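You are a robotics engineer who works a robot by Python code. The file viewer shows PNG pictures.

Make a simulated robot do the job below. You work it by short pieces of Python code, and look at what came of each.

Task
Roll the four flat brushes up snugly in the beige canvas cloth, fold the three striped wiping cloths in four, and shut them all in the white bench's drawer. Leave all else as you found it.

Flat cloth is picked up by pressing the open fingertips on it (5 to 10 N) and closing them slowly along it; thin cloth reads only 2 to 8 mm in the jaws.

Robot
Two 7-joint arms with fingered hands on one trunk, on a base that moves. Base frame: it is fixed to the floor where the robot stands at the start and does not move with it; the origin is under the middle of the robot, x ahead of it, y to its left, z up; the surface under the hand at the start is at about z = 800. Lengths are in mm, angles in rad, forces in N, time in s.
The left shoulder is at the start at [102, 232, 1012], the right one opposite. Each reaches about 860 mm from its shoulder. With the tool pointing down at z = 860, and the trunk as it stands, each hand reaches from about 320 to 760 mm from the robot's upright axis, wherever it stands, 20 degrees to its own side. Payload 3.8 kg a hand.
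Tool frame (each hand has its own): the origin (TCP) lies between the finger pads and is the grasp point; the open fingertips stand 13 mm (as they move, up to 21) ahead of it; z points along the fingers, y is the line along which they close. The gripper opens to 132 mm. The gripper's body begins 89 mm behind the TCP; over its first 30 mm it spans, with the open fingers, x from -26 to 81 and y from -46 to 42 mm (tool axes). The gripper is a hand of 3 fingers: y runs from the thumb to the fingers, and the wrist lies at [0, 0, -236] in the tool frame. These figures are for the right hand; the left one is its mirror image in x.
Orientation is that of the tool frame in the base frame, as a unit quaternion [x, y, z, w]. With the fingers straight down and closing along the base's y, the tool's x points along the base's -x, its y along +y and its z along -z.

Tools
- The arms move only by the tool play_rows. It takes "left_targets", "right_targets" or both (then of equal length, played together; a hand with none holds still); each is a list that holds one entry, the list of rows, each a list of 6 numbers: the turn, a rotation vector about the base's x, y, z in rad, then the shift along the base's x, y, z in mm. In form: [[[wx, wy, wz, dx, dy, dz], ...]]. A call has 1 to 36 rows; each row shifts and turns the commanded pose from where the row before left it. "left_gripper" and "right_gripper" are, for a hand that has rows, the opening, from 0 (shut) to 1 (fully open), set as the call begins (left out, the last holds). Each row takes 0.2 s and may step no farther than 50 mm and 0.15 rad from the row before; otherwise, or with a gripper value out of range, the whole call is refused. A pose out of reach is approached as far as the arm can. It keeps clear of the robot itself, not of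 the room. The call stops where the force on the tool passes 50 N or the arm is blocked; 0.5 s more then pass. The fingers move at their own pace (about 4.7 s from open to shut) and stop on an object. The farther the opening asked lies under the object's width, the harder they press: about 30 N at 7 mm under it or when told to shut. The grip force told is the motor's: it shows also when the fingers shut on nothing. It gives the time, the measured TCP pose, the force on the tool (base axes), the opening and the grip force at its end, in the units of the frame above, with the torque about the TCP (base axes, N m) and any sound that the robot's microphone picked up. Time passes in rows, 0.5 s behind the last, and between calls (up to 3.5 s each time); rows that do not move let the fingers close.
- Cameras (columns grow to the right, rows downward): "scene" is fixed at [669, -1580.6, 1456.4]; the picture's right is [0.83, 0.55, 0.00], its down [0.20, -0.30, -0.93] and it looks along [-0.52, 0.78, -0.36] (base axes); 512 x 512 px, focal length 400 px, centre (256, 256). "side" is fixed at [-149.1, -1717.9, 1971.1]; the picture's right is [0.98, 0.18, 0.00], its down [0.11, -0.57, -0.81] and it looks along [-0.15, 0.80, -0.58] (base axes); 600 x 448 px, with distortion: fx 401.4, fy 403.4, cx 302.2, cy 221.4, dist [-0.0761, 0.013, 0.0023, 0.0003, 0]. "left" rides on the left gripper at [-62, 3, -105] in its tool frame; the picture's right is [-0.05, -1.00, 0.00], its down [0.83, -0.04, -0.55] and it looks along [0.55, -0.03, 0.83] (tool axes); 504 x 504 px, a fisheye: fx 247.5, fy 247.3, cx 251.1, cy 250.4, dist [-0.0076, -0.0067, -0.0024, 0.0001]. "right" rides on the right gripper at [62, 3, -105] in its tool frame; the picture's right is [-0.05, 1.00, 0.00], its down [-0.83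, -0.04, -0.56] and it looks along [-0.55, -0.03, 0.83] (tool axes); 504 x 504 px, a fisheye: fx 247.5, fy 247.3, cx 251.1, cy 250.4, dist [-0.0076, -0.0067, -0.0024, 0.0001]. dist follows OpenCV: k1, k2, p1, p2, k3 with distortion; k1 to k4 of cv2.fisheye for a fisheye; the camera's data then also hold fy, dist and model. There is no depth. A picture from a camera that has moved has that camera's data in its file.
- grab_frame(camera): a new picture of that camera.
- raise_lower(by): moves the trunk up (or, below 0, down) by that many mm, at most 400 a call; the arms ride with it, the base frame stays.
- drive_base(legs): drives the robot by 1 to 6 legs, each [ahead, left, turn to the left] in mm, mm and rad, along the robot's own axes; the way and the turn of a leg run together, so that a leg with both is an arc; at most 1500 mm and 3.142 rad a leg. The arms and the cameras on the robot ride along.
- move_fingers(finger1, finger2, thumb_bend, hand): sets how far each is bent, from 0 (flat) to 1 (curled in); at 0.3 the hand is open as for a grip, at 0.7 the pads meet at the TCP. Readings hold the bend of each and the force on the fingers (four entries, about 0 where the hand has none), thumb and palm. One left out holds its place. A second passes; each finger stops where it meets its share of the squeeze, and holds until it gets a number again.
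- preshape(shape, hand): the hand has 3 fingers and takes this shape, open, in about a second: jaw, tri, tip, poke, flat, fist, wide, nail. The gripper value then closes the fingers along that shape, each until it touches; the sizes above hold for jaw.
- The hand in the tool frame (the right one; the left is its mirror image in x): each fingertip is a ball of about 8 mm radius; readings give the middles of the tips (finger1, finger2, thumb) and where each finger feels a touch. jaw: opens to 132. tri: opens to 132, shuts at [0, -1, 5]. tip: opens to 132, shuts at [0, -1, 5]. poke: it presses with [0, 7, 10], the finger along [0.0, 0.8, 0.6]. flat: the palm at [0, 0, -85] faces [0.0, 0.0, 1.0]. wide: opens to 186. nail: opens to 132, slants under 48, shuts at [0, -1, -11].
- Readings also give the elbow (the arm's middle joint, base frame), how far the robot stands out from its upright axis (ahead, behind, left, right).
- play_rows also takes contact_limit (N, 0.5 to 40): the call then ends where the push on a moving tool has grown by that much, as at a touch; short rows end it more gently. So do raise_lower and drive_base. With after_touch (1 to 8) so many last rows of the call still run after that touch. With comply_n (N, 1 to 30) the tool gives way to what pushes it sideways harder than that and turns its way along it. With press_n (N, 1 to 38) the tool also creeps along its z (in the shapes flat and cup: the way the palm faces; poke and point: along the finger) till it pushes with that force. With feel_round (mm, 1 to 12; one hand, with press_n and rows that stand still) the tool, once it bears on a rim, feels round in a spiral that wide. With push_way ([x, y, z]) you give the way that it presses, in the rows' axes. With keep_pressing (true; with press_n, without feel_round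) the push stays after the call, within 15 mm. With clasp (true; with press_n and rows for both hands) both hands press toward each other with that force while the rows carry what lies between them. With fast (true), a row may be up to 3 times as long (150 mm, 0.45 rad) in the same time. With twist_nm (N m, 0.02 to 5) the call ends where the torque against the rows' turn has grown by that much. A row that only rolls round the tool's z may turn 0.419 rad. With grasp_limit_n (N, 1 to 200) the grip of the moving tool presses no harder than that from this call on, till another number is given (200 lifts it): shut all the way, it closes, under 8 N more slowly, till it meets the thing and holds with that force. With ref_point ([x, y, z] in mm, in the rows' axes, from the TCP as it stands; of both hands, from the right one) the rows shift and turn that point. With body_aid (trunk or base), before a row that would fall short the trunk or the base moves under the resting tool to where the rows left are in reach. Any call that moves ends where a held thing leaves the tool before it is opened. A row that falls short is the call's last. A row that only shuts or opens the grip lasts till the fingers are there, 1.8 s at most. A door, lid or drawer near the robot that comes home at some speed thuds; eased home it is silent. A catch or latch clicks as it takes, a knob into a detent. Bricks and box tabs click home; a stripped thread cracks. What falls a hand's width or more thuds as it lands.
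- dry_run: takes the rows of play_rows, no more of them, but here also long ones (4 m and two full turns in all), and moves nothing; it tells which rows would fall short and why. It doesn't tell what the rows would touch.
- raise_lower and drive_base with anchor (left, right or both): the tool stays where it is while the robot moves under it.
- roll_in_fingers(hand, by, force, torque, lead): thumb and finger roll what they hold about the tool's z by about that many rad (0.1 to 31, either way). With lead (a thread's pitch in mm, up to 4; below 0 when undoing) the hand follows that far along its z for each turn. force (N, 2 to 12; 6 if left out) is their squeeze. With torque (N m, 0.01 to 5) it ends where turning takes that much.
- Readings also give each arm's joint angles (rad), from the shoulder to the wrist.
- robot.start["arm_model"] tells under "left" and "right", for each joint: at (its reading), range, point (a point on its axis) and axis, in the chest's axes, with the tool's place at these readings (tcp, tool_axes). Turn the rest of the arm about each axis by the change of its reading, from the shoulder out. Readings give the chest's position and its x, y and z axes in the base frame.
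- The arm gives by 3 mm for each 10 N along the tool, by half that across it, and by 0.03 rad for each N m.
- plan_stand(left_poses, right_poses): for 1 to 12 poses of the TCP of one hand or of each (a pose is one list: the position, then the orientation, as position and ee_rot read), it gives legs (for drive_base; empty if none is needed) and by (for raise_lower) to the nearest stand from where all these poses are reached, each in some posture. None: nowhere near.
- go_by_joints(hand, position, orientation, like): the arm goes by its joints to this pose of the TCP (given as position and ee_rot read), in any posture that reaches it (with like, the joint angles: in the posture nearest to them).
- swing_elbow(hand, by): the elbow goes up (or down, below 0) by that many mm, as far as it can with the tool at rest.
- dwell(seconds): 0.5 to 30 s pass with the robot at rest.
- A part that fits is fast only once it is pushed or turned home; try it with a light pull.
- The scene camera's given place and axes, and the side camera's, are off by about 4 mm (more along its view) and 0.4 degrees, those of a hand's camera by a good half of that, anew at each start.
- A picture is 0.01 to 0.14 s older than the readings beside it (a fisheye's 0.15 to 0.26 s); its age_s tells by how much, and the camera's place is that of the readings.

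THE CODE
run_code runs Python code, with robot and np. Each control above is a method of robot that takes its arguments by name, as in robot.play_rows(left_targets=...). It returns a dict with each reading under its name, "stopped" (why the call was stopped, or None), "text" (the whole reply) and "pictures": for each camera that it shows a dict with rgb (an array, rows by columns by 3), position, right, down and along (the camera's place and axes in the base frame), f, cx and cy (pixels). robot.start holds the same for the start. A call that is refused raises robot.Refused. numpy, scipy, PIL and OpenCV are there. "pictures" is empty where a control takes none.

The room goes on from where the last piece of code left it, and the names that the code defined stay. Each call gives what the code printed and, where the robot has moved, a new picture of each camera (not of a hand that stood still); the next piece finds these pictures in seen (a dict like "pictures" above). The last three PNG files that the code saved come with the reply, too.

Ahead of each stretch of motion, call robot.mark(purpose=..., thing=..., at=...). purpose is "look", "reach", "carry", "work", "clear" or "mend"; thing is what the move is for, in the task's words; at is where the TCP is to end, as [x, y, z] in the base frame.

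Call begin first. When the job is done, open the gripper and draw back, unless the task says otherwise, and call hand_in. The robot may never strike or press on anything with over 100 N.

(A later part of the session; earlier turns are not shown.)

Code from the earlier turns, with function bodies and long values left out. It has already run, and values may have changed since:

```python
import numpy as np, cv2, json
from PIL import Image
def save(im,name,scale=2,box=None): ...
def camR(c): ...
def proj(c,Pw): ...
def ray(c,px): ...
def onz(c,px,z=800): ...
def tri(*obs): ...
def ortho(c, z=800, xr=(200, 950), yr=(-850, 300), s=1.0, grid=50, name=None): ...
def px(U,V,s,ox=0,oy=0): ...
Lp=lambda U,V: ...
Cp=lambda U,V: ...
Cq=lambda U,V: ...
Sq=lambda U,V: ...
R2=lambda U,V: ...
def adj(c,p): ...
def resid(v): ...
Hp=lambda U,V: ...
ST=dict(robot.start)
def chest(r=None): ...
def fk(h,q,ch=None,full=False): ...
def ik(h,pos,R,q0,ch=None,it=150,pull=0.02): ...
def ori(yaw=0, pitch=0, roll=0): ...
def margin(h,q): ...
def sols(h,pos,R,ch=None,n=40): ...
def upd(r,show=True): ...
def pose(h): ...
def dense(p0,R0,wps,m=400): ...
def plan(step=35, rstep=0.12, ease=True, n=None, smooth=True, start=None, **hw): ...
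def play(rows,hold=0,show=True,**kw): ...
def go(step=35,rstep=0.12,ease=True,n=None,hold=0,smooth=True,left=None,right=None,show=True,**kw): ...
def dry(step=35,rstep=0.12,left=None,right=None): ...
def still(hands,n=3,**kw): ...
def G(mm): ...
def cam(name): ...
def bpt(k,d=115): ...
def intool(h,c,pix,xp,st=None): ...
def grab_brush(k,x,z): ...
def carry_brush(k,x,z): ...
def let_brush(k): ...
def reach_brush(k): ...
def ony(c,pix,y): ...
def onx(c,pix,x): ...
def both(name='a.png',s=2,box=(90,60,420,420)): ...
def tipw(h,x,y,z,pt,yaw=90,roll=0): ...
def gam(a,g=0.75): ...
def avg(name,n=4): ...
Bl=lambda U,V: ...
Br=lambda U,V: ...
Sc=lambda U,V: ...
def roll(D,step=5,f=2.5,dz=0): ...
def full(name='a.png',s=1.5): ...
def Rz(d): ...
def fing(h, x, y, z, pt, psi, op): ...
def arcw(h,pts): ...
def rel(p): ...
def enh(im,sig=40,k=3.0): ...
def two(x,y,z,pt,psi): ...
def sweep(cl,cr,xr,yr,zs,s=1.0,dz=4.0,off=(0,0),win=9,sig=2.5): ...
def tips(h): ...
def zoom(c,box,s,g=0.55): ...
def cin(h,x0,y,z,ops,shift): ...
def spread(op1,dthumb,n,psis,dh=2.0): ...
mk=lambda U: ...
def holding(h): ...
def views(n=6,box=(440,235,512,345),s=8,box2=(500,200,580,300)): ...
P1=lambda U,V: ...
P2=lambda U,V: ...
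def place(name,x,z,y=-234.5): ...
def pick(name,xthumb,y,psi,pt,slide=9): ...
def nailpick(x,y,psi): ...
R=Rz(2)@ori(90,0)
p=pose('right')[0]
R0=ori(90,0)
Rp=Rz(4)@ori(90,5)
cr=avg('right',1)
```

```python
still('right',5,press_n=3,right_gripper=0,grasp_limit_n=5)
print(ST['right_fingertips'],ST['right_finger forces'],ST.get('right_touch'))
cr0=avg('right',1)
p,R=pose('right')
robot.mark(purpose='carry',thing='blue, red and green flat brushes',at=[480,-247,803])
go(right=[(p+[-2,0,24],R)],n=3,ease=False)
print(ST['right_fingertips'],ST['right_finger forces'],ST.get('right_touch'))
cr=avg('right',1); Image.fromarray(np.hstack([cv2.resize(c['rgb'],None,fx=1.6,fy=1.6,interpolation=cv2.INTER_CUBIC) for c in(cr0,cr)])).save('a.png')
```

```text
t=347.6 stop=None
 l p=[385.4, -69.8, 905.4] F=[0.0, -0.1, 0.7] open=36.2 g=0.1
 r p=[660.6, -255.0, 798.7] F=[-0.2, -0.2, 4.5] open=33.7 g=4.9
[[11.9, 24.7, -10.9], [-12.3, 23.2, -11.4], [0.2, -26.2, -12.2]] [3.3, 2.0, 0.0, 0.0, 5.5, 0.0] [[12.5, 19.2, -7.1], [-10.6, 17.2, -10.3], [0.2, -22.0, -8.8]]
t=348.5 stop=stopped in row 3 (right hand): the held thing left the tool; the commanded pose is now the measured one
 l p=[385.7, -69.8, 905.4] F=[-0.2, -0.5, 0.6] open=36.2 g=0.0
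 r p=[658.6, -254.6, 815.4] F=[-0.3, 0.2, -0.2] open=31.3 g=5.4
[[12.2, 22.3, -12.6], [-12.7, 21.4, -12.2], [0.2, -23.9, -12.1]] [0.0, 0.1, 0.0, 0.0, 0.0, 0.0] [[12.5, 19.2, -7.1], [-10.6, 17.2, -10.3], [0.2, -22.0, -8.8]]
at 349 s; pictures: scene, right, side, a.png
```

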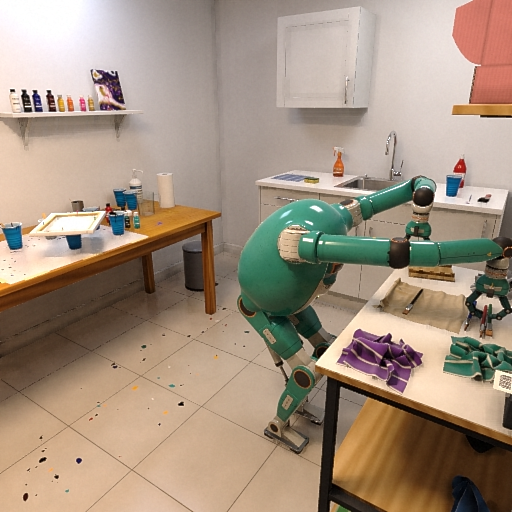

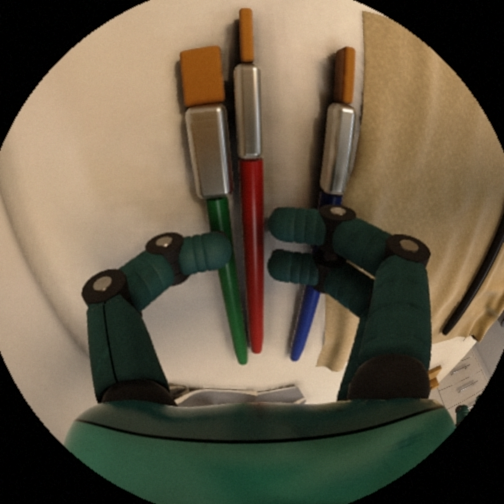

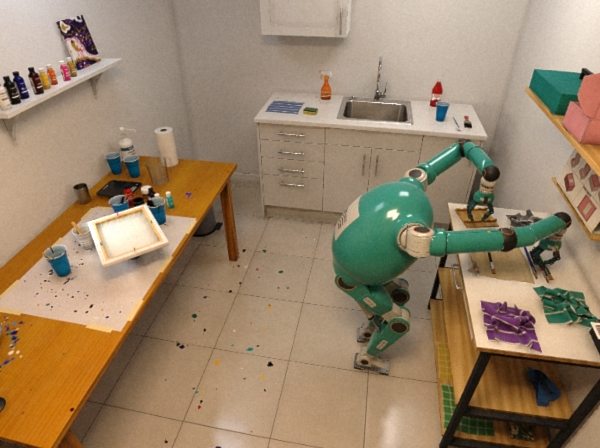

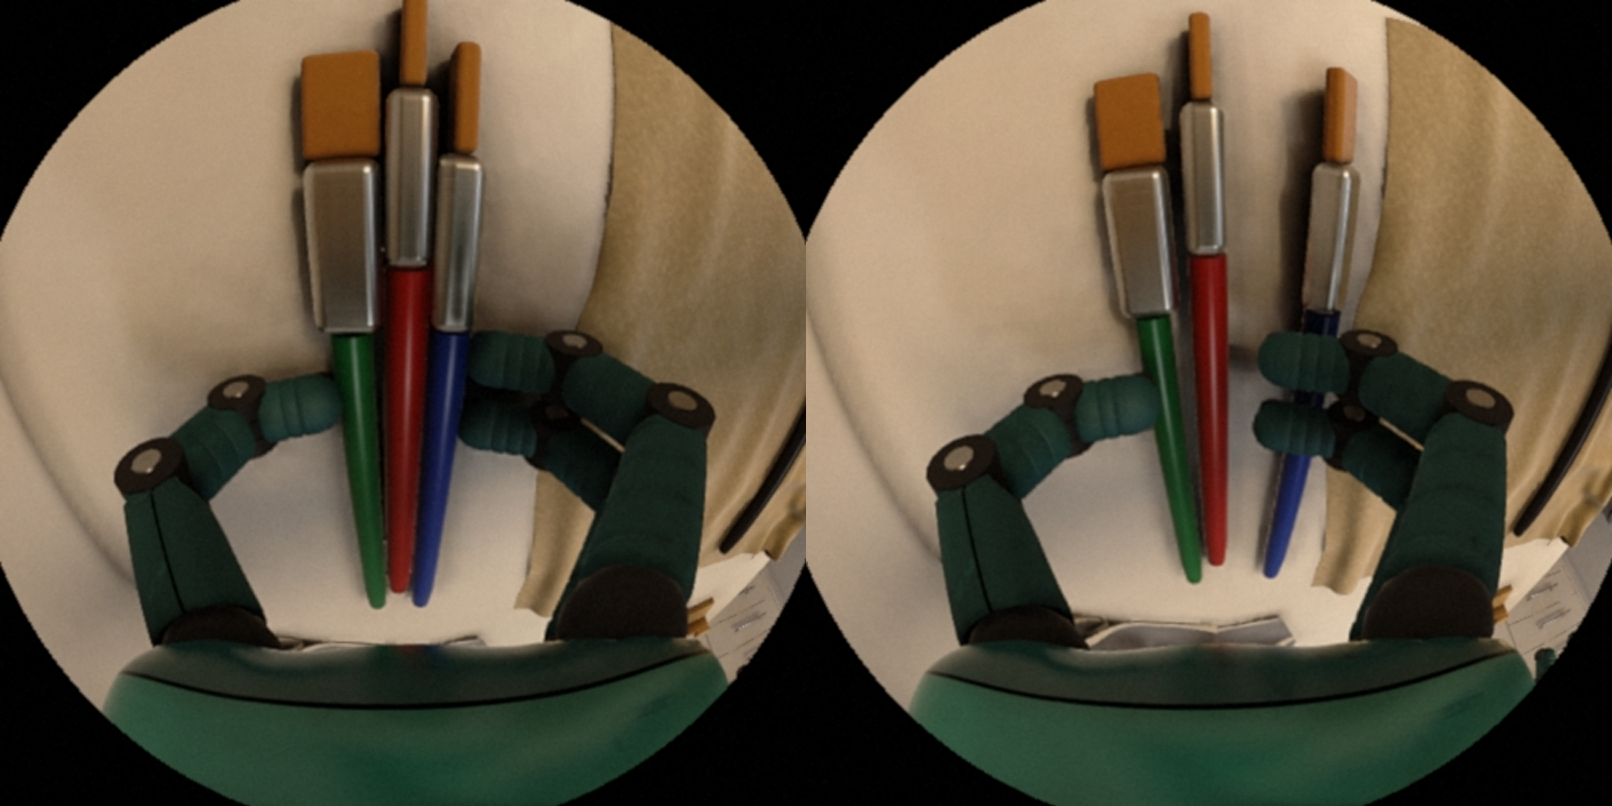

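```python
cr=avg('right',3)
ortho(cr,808,(560,760),(-400,-100),3.3,20,'c.png')
print(pose('right')[0], tips('right').round(1))
```

```text
[ 658.6 -254.6  815.4] [[ 637.  -267.8  828.2]
 [ 636.7 -242.9  827.7]
 [ 682.6 -253.7  827.3]]
at 350 s; pictures: c.png
```

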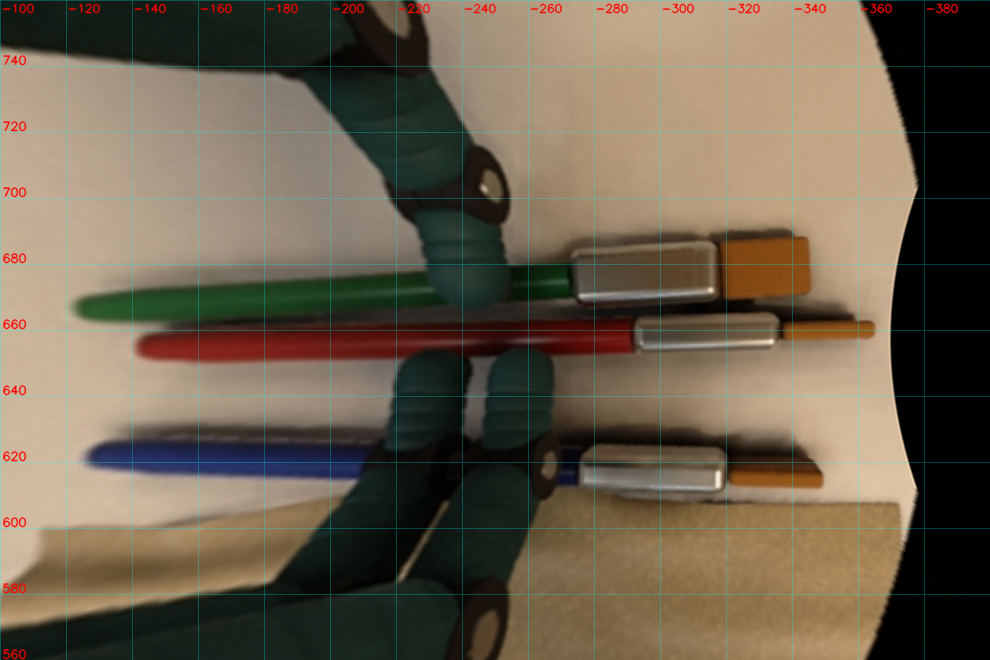

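```python
def nailgrab():
    still('right',3,press_n=3,show=False); print('down',tips('right').round(1).tolist(),ST['right_finger forces'],ST['right_force'])
    still('right',4,press_n=3,right_gripper=0,grasp_limit_n=5,show=False)
    print('shut',ST['right_opening'],ST['right_fingertips'],ST['right_finger forces'],ST.get('right_touch'))
    p,R=pose('right')
    go(right=[(p+[0,0,28],R)],n=4,ease=False)
    print('up',ST['right_fingertips'],ST['right_finger forces'],ST.get('right_touch'))
    return ST['stopped'] is None and ST['right_finger forces'][4]>1
robot.mark(purpose='mend',thing='blue flat brush',at=[608,-254,799])
R=Rz(-1)@ori(90,0)
go(right=[(np.array([645.,-254,818.]),R),(np.array([622.,-254,816.]),R),(np.array([619.,-254,807.]),R),(np.array([613.,-254,803.5]),R),(np.array([608.,-254,801.]),R)],step=9,right_gripper=G(18))
print(tips('right').round(1).tolist(),ST['right_finger forces'],ST['right_fingertips'])
cr0=avg('right',1)
ok=nailgrab(); print(ok)
cr=avg('right',1); Image.fromarray(np.hstack([cv2.resize(c['rgb'],None,fx=1.6,fy=1.6,interpolation=cv2.INTER_CUBIC) for c in(cr0,cr)])).save('a.png')
```

```text
t=351.9 stop=None
 l p=[385.6, -69.8, 905.3] F=[-0.4, -0.4, 0.6] open=36.2 g=0.0
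 r p=[608.2, -253.7, 801.0] F=[0.0, 0.2, 0.1] open=16.2 g=0.1
[[591.7, -265.6, 811.7], [591.5, -241.9, 811.7], [626.3, -254.0, 812.8]] [0.0, 0.1, 0.0, 0.0, 0.3, 0.0] [[12.1, 16.3, -10.7], [-11.6, 16.9, -10.7], [0.0, -18.1, -11.8]]
down [[591.5, -265.8, 809.5], [591.3, -242.1, 809.5], [626.1, -254.2, 810.6]] [0.0, 0.1, 0.0, 0.1, 0.9, 0.0] [-0.1, 0.2, 2.7]
shut 8.7 [[11.9, 11.1, -11.8], [-12.1, 10.8, -11.3], [0.2, -14.7, -11.9]] [1.2, 2.2, 0.0, 0.0, 4.5, 0.0] [[10.7, 3.7, -11.1], [-13.3, 5.7, -9.6], [-0.1, -6.7, -10.1]]
t=355.8 stop=None
 l p=[385.6, -69.8, 905.4] F=[-0.1, -0.6, 0.6] open=36.2 g=0.0
 r p=[607.8, -253.8, 825.4] F=[-0.2, 0.2, -0.1] open=8.2 g=4.6
up [[12.5, 10.2, -11.1], [-12.1, 10.8, -11.3], [0.2, -14.7, -11.9]] [1.5, 1.9, 0.1, 0.0, 3.4, 0.1] [[11.1, 4.9, -10.8], [-12.1, 5.1, -10.3], [-0.2, -6.3, -11.0]]
True
at 356 s; pictures: scene, right, side, a.png
```

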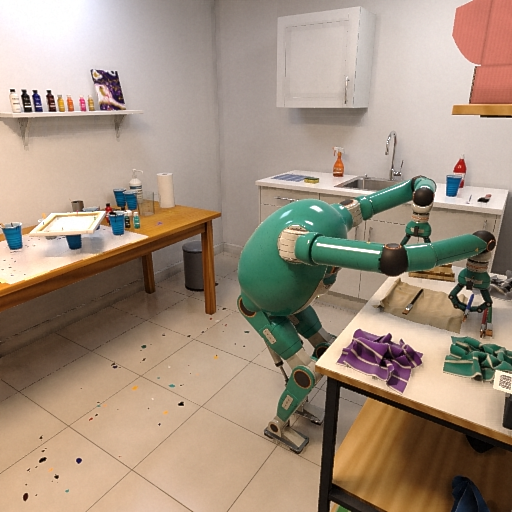

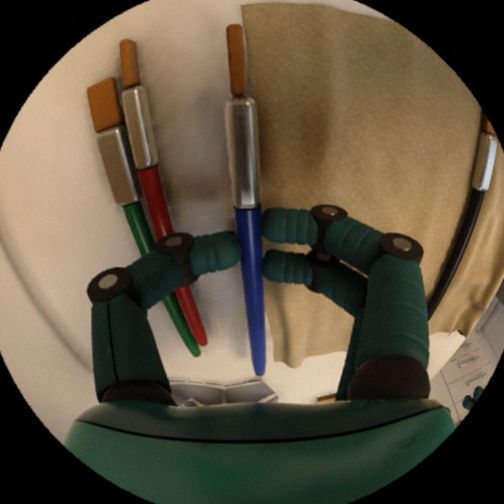

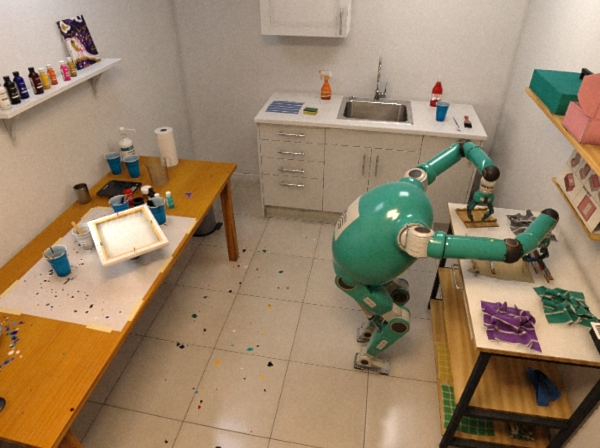

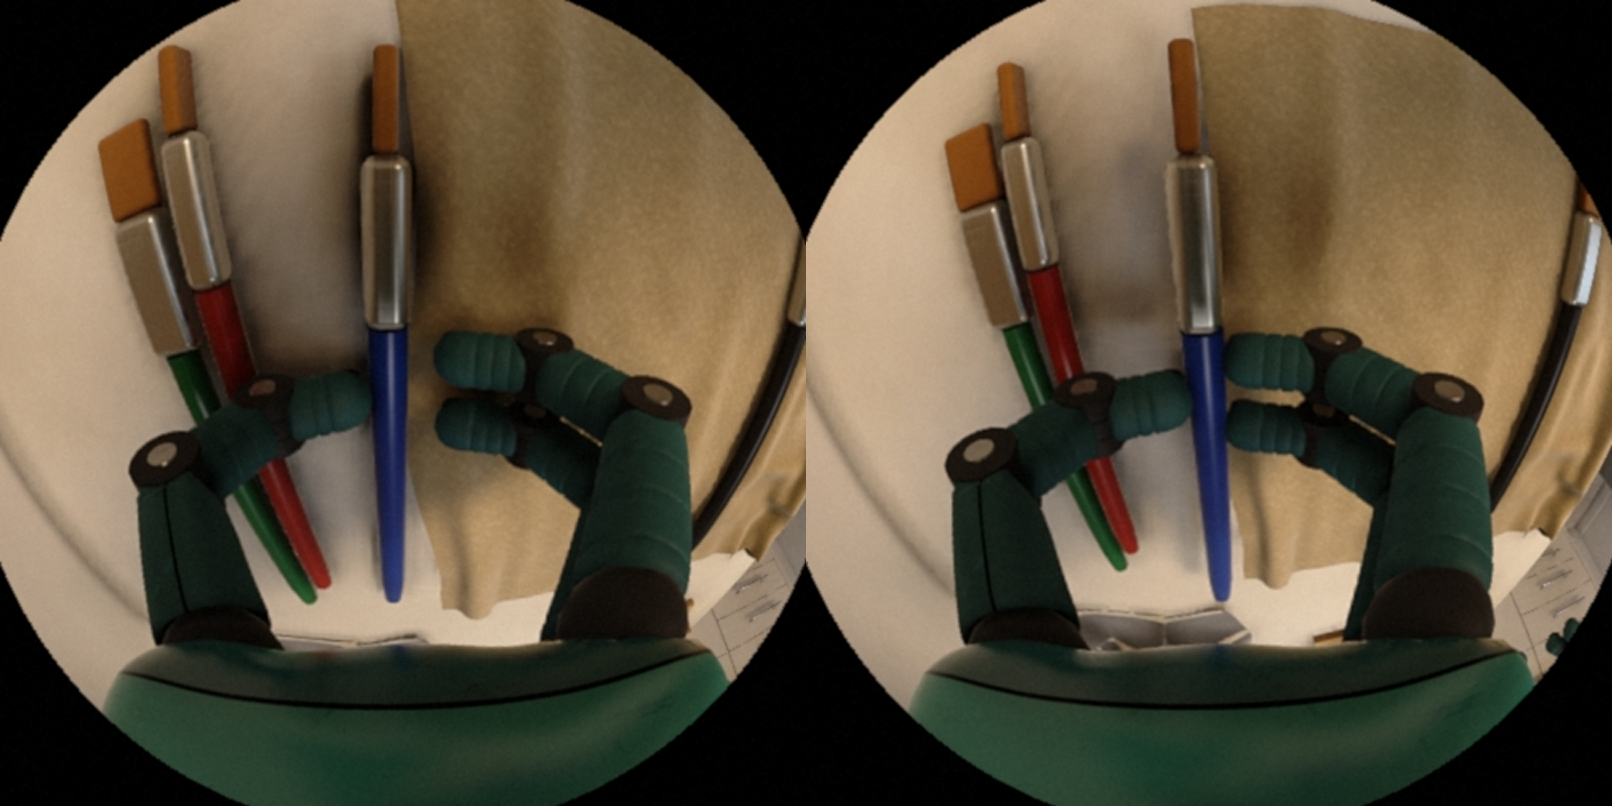

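```python
cl=avg('left',2); cr=avg('right',1)
a=ortho(cl,813,(320,720),(-400,-80),2.2,20); b=ortho(cr,809,(320,720),(-400,-80),2.2,20)
Image.fromarray(np.hstack([a,b])).save('c.png')
```

```text
at 356 s; pictures: c.png
```

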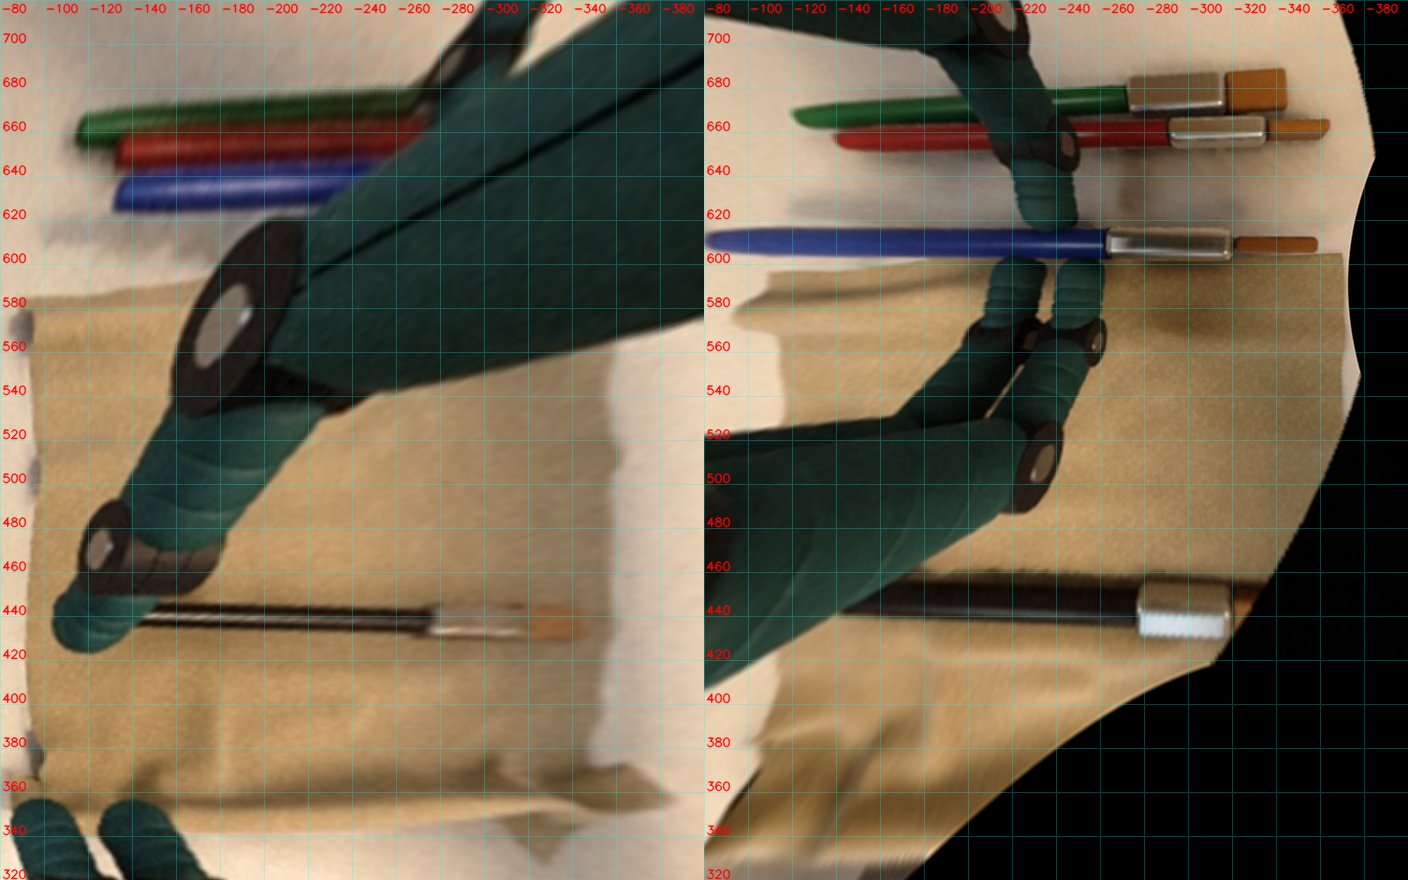

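```python
robot.mark(purpose='carry',thing='blue flat brush',at=[460,-250,809])
R=Rz(-1)@ori(90,0)
go(right=[(np.array([560.,-253,834.]),R),(np.array([478.,-250.5,828.]),R),(np.array([460.,-250.5,816.]),R),(np.array([460.,-250.5,809.]),R)],step=30)
print(ST['right_finger forces'])
still('right',1,right_gripper=G(19))
robot.mark(purpose='reach',thing='red flat brush',at=[623,-264,800])
R2=Rz(1.5)@ori(90,0)
go(right=[(np.array([461.,-251,826.]),R),(np.array([500.,-253,838.]),R),(np.array([630.,-263,832.]),R2),(np.array([650.,-264,818.]),R2)],step=35)
cr=avg('right',2); cl=avg('left',1)
print(tips('right').round(1).tolist())
a=ortho(cl,813,(320,720),(-400,-80),2.2,20); b=ortho(cr,809,(320,720),(-400,-80),2.2,20)
Image.fromarray(np.hstack([a,b])).save('c.png')
```

```text
t=357.6 stop=None
 l p=[385.7, -69.8, 905.4] F=[-0.3, -0.4, 0.5] open=36.2 g=0.0
 r p=[459.6, -250.9, 808.6] F=[-0.1, 0.4, 0.1] open=8.2 g=4.9
[1.4, 2.0, 0.1, 0.0, 3.4, 0.1]
t=359.0 stop=None
 l p=[385.6, -69.8, 905.3] F=[-0.3, -0.4, 0.4] open=36.2 g=0.1
 r p=[459.9, -250.9, 809.1] F=[0.1, 0.3, 0.5] open=17.5 g=0.0
t=361.0 stop=None
 l p=[385.6, -69.9, 905.4] F=[-0.3, -0.6, 0.7] open=36.2 g=0.1
 r p=[650.2, -264.2, 817.4] F=[-0.1, 0.2, 0.2] open=18.4 g=0.1
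[[632.4, -277.4, 828.1], [632.7, -252.4, 828.1], [668.2, -263.4, 828.3]]
at 361 s; pictures: scene, right, side, c.png
```

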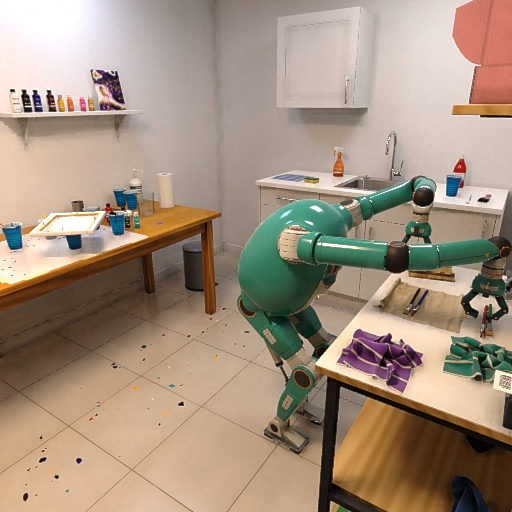

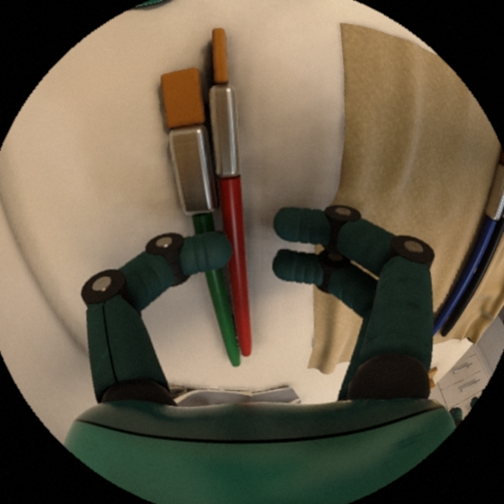

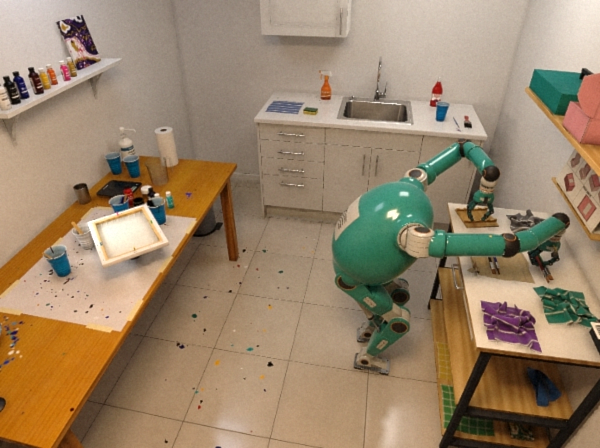

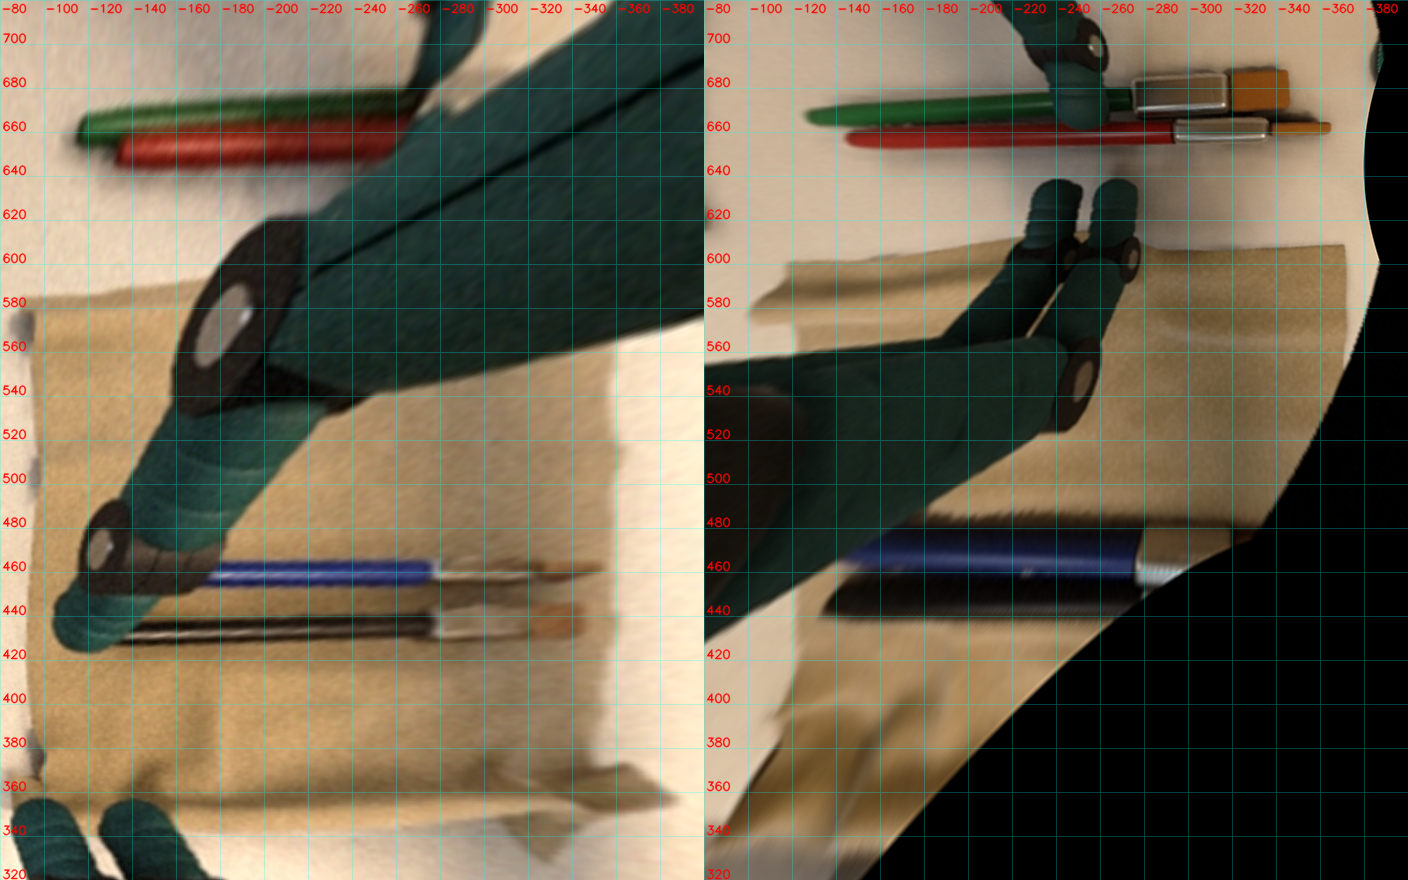

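```python
TP=[(668.5,820.8),(663,818.8),(658,816.5),(653,814.3),(647,812.4),(641,811.6)]
go(right=[(np.array([x-18,-264,z-10.9]),R2) for x,z in TP],step=6)
print(tips('right').round(1).tolist(),ST['right_finger forces'],ST['right_fingertips'])
cr=avg('right',1); save(cr,'a.png',1.6)
```

```text
t=363.1 stop=None
 l p=[385.2, -69.7, 905.4] F=[-0.5, -0.3, 0.5] open=36.2 g=0.1
 r p=[625.6, -263.3, 808.0] F=[4.9, 0.3, 13.3] open=20.7 g=0.1
[[607.6, -276.4, 818.4], [608.0, -251.5, 818.3], [644.4, -262.7, 821.4]] [0.0, 0.0, 0.0, 0.1, 14.1, 0.0] [[12.6, 18.2, -10.7], [-12.3, 17.1, -10.7], [0.0, -19.1, -13.0]]
at 363 s; pictures: scene, right, side, a.png
```

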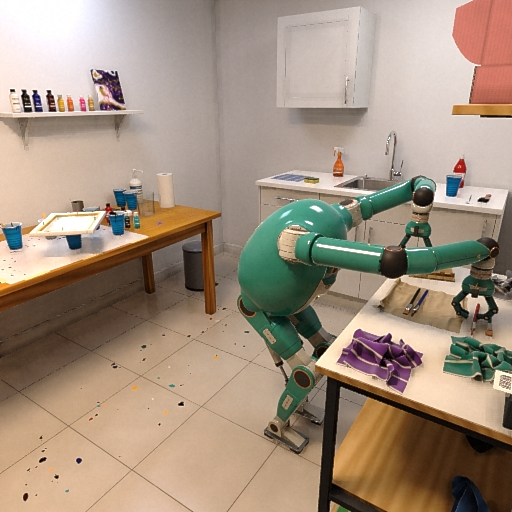

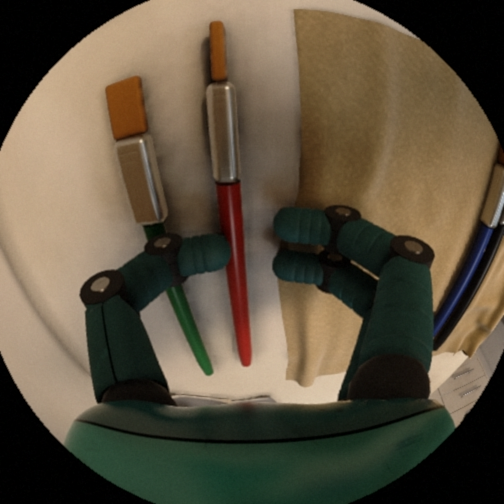

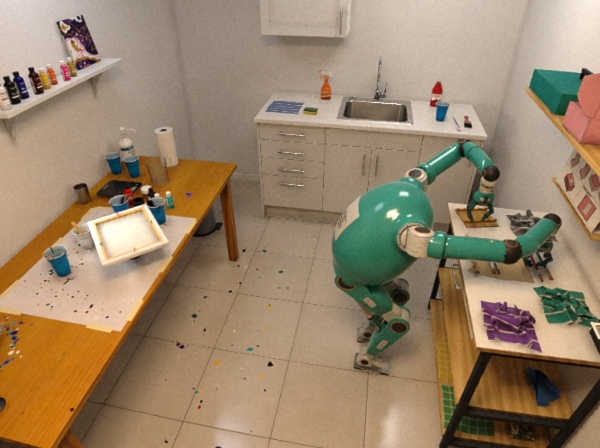

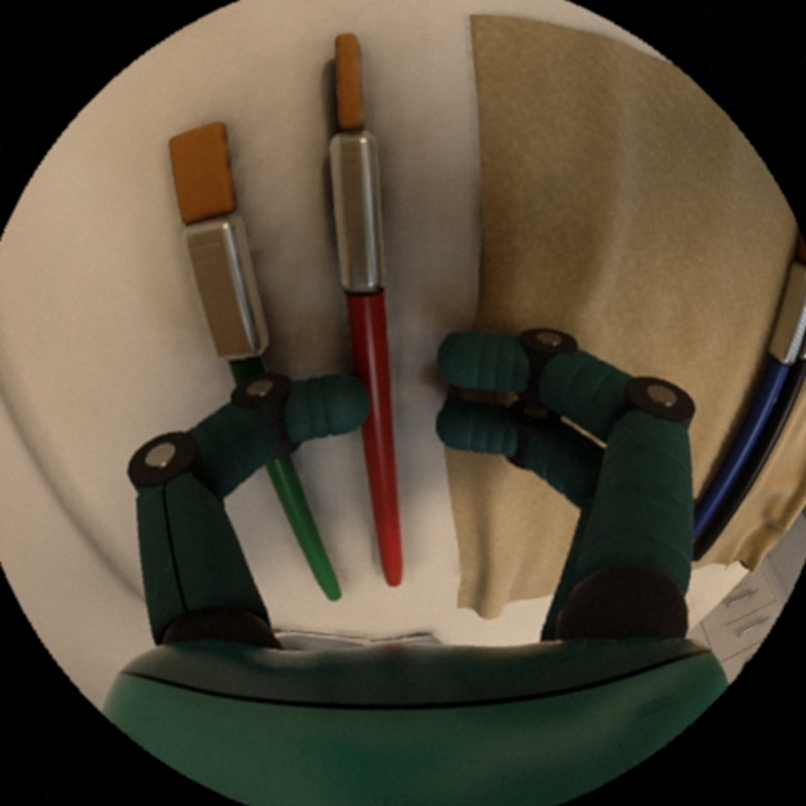

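```python
cr=avg('right',2)
ortho(cr,809,(560,760),(-400,-100),3.3,20,'c.png')
print(ST.get('right_touch'))
```

```text
[None, None, [-1.4, -12.2, -5.2]]
at 363 s; pictures: c.png
```

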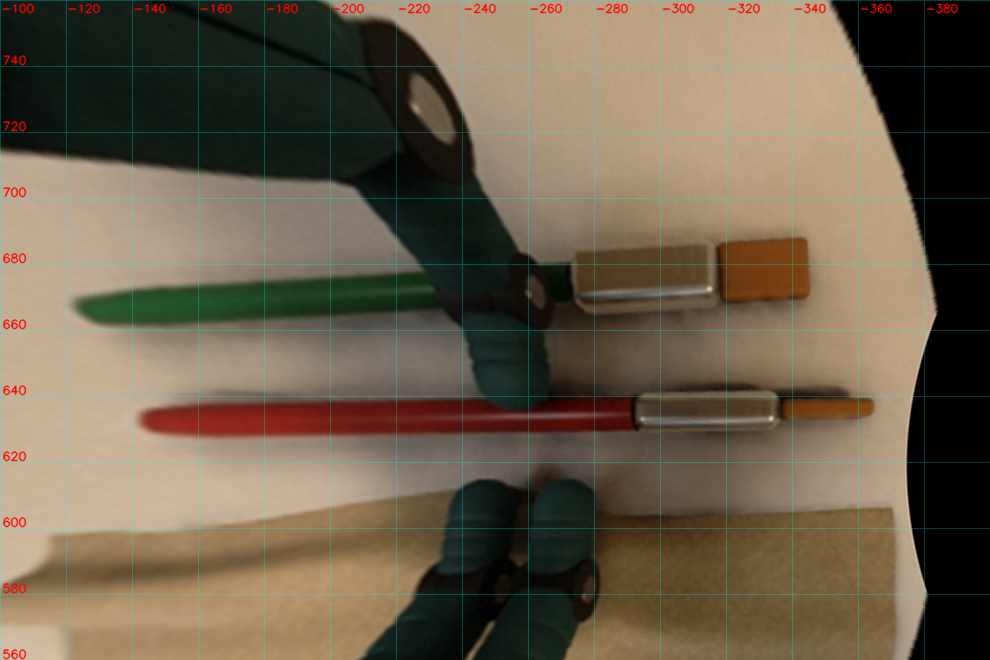

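```python
robot.mark(purpose='reach',thing='red flat brush',at=[623,-264,800])
rows=plan(6,0.12,True,None,True,start={'right':(np.array([623.,-264,800.7]),R2)},right=[(np.array([625.5,-264,810.5]),R2),(np.array([631.5,-264,809.]),R2),(np.array([631.,-264,803.2]),R2),(np.array([623.,-264,800.8]),R2)])
play(rows)
print(tips('right').round(1).tolist(),ST['right_finger forces'],ST['right_fingertips'])
cr0=avg('right',1)
if max(ST['right_finger forces'])<3:
    ok=nailgrab(); print(ok)
cr=avg('right',1); Image.fromarray(np.hstack([cv2.resize(c['rgb'],None,fx=1.6,fy=1.6,interpolation=cv2.INTER_CUBIC) for c in(cr0,cr)])).save('a.png')
```

```text
t=364.9 stop=None
 l p=[385.5, -69.8, 905.5] F=[-0.5, -0.5, 0.7] open=36.2 g=0.1
 r p=[622.8, -263.8, 800.6] F=[0.0, 0.2, 0.1] open=19.0 g=0.1
[[604.9, -276.9, 811.3], [605.3, -251.9, 811.1], [640.5, -263.1, 813.1]] [0.1, 0.1, 0.0, 0.1, 0.1, 0.0] [[12.6, 18.2, -10.7], [-12.3, 17.1, -10.7], [-0.1, -17.8, -12.4]]
down [[606.2, -276.1, 809.9], [605.3, -252.0, 809.2], [640.6, -263.1, 811.2]] [0.0, 0.1, 0.1, 0.0, 0.0, 0.0] [-0.7, 0.0, 3.1]
shut 7.8 [[12.0, 11.5, -11.1], [-12.4, 11.2, -11.2], [-0.1, -13.4, -12.0]] [2.1, 1.6, 0.1, 0.1, 3.7, 0.0] [[12.5, 5.4, -10.3], [-10.5, 4.2, -9.9], [-0.2, -7.6, -10.2]]
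t=368.4 stop=None
 l p=[385.6, -69.7, 905.4] F=[-0.5, -0.5, 0.8] open=36.2 g=0.0
 r p=[622.7, -263.4, 825.0] F=[-0.2, 0.1, -0.3] open=7.7 g=4.8
up [[12.0, 11.5, -11.1], [-12.4, 11.2, -11.2], [-0.1, -13.4, -12.0]] [1.9, 1.7, 0.1, 0.1, 3.5, 0.0] [[11.6, 5.3, -9.4], [-10.8, 4.4, -9.3], [0.4, -7.2, -9.6]]
True
at 368 s; pictures: scene, right, side, a.png
```

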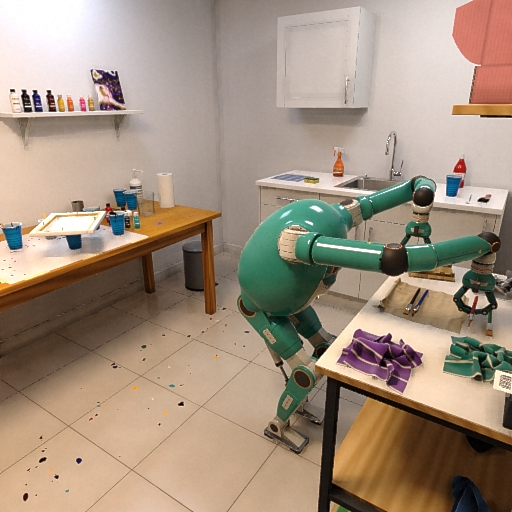

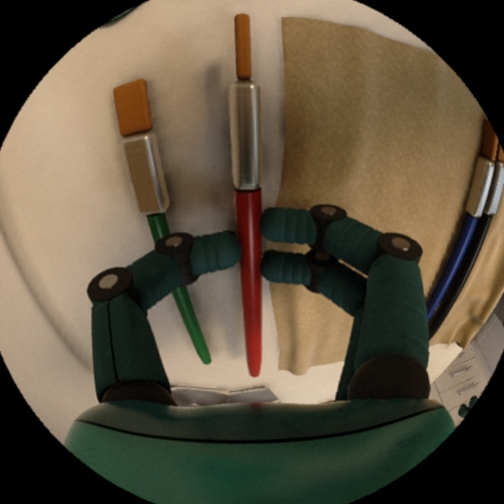

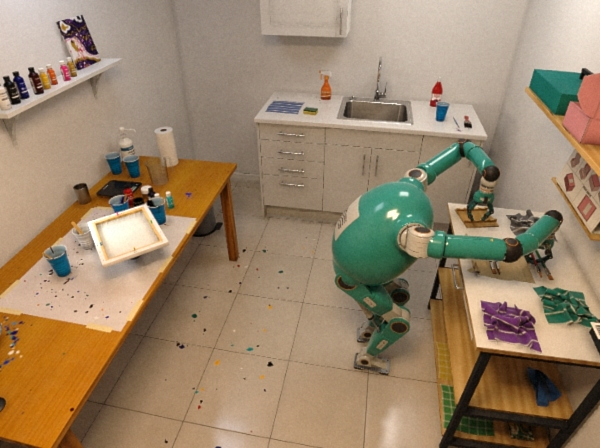

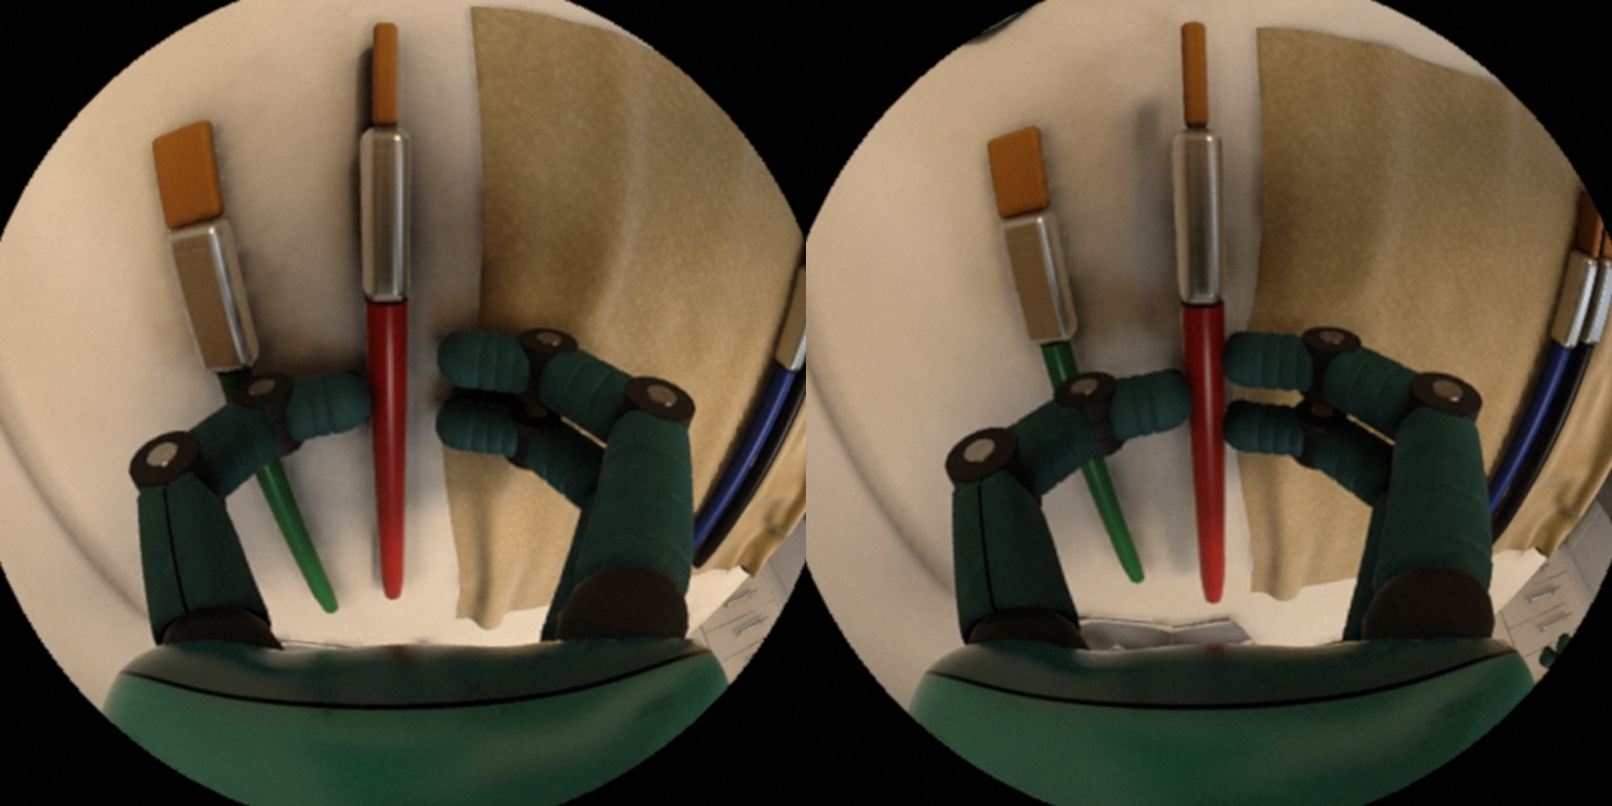

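```python
robot.mark(purpose='carry',thing='red flat brush',at=[482,-245,811])
R=Rz(-0.5)@ori(90,0)
go(right=[(np.array([575.,-257,834.]),R),(np.array([499.,-246,829.]),R),(np.array([482.,-245,817.]),R),(np.array([482.,-245,811.]),R)],step=30)
print(ST['right_finger forces'])
still('right',1,right_gripper=G(19))
robot.mark(purpose='reach',thing='green flat brush',at=[662,-252,800])
R2=Rz(3)@ori(90,0); R3=Rz(3)@ori(90,2)
go(right=[(np.array([483.,-245,828.]),R),(np.array([520.,-246,839.]),R),(np.array([655.,-251,830.]),R2),(np.array([673.,-252,813.]),R3),(np.array([673.,-252,802.]),R3),(np.array([662.,-252,800.5]),R2)],step=22)
print(tips('right').round(1).tolist(),ST['right_finger forces'])
cr0=avg('right',1)
if max(ST['right_finger forces'])<3:
    ok=nailgrab(); print(ok)
cr=avg('right',1); Image.fromarray(np.hstack([cv2.resize(c['rgb'],None,fx=1.6,fy=1.6,interpolation=cv2.INTER_CUBIC) for c in(cr0,cr)])).save('a.png')
cl=avg('left',1)
a=ortho(cl,813,(320,720),(-400,-80),2.2,20); b=ortho(cr,809,(320,720),(-400,-80),2.2,20)
Image.fromarray(np.hstack([a,b])).save('c.png')
```

```text
t=370.2 stop=None
 l p=[385.7, -69.8, 905.3] F=[-0.3, -0.3, 0.7] open=36.2 g=0.1
 r p=[481.6, -245.6, 810.7] F=[-0.2, 0.2, -0.1] open=7.7 g=5.0
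[1.9, 1.7, 0.0, 0.1, 3.5, 0.0]
t=371.4 stop=None
 l p=[385.6, -69.8, 905.3] F=[-0.6, -0.4, 0.7] open=36.2 g=0.0
 r p=[481.9, -245.4, 811.2] F=[-0.1, 0.2, 0.2] open=16.7 g=0.1
t=374.4 stop=None
 l p=[385.6, -69.8, 905.4] F=[-0.5, 0.0, 0.7] open=36.2 g=0.0
 r p=[662.6, -252.3, 800.8] F=[-0.1, 0.2, 0.0] open=16.8 g=0.1
[[645.7, -265.0, 811.5], [644.8, -241.8, 811.2], [681.2, -251.5, 812.9]] [0.0, 0.0, 0.0, 0.0, 0.0, 0.0]
down [[645.4, -264.9, 808.9], [645.0, -241.7, 809.1], [681.4, -251.4, 810.9]] [1.4, 0.4, 0.0, 0.0, 0.9, 0.1] [-0.6, 0.0, 2.7]
shut 8.8 [[12.4, 11.0, -10.9], [-12.2, 11.3, -10.8], [-0.3, -14.2, -13.0]] [2.4, 2.8, 0.0, 0.1, 4.6, 0.1] [[12.0, 7.0, -7.8], [-11.4, 6.9, -8.2], [0.0, -7.6, -10.5]]
t=378.1 stop=None
 l p=[385.6, -69.8, 905.4] F=[-0.4, 0.0, 0.4] open=36.2 g=0.1
 r p=[662.2, -252.1, 824.2] F=[-0.1, 0.4, -0.6] open=8.7 g=4.7
up [[12.4, 11.0, -10.9], [-12.2, 11.3, -10.8], [-0.3, -14.2, -13.0]] [1.6, 1.7, 0.0, 0.1, 3.2, 0.1] [[11.6, 5.5, -10.5], [-10.6, 4.0, -10.2], [0.5, -6.8, -11.3]]
True
at 378 s; pictures: scene, right, side, a.png, c.png
```

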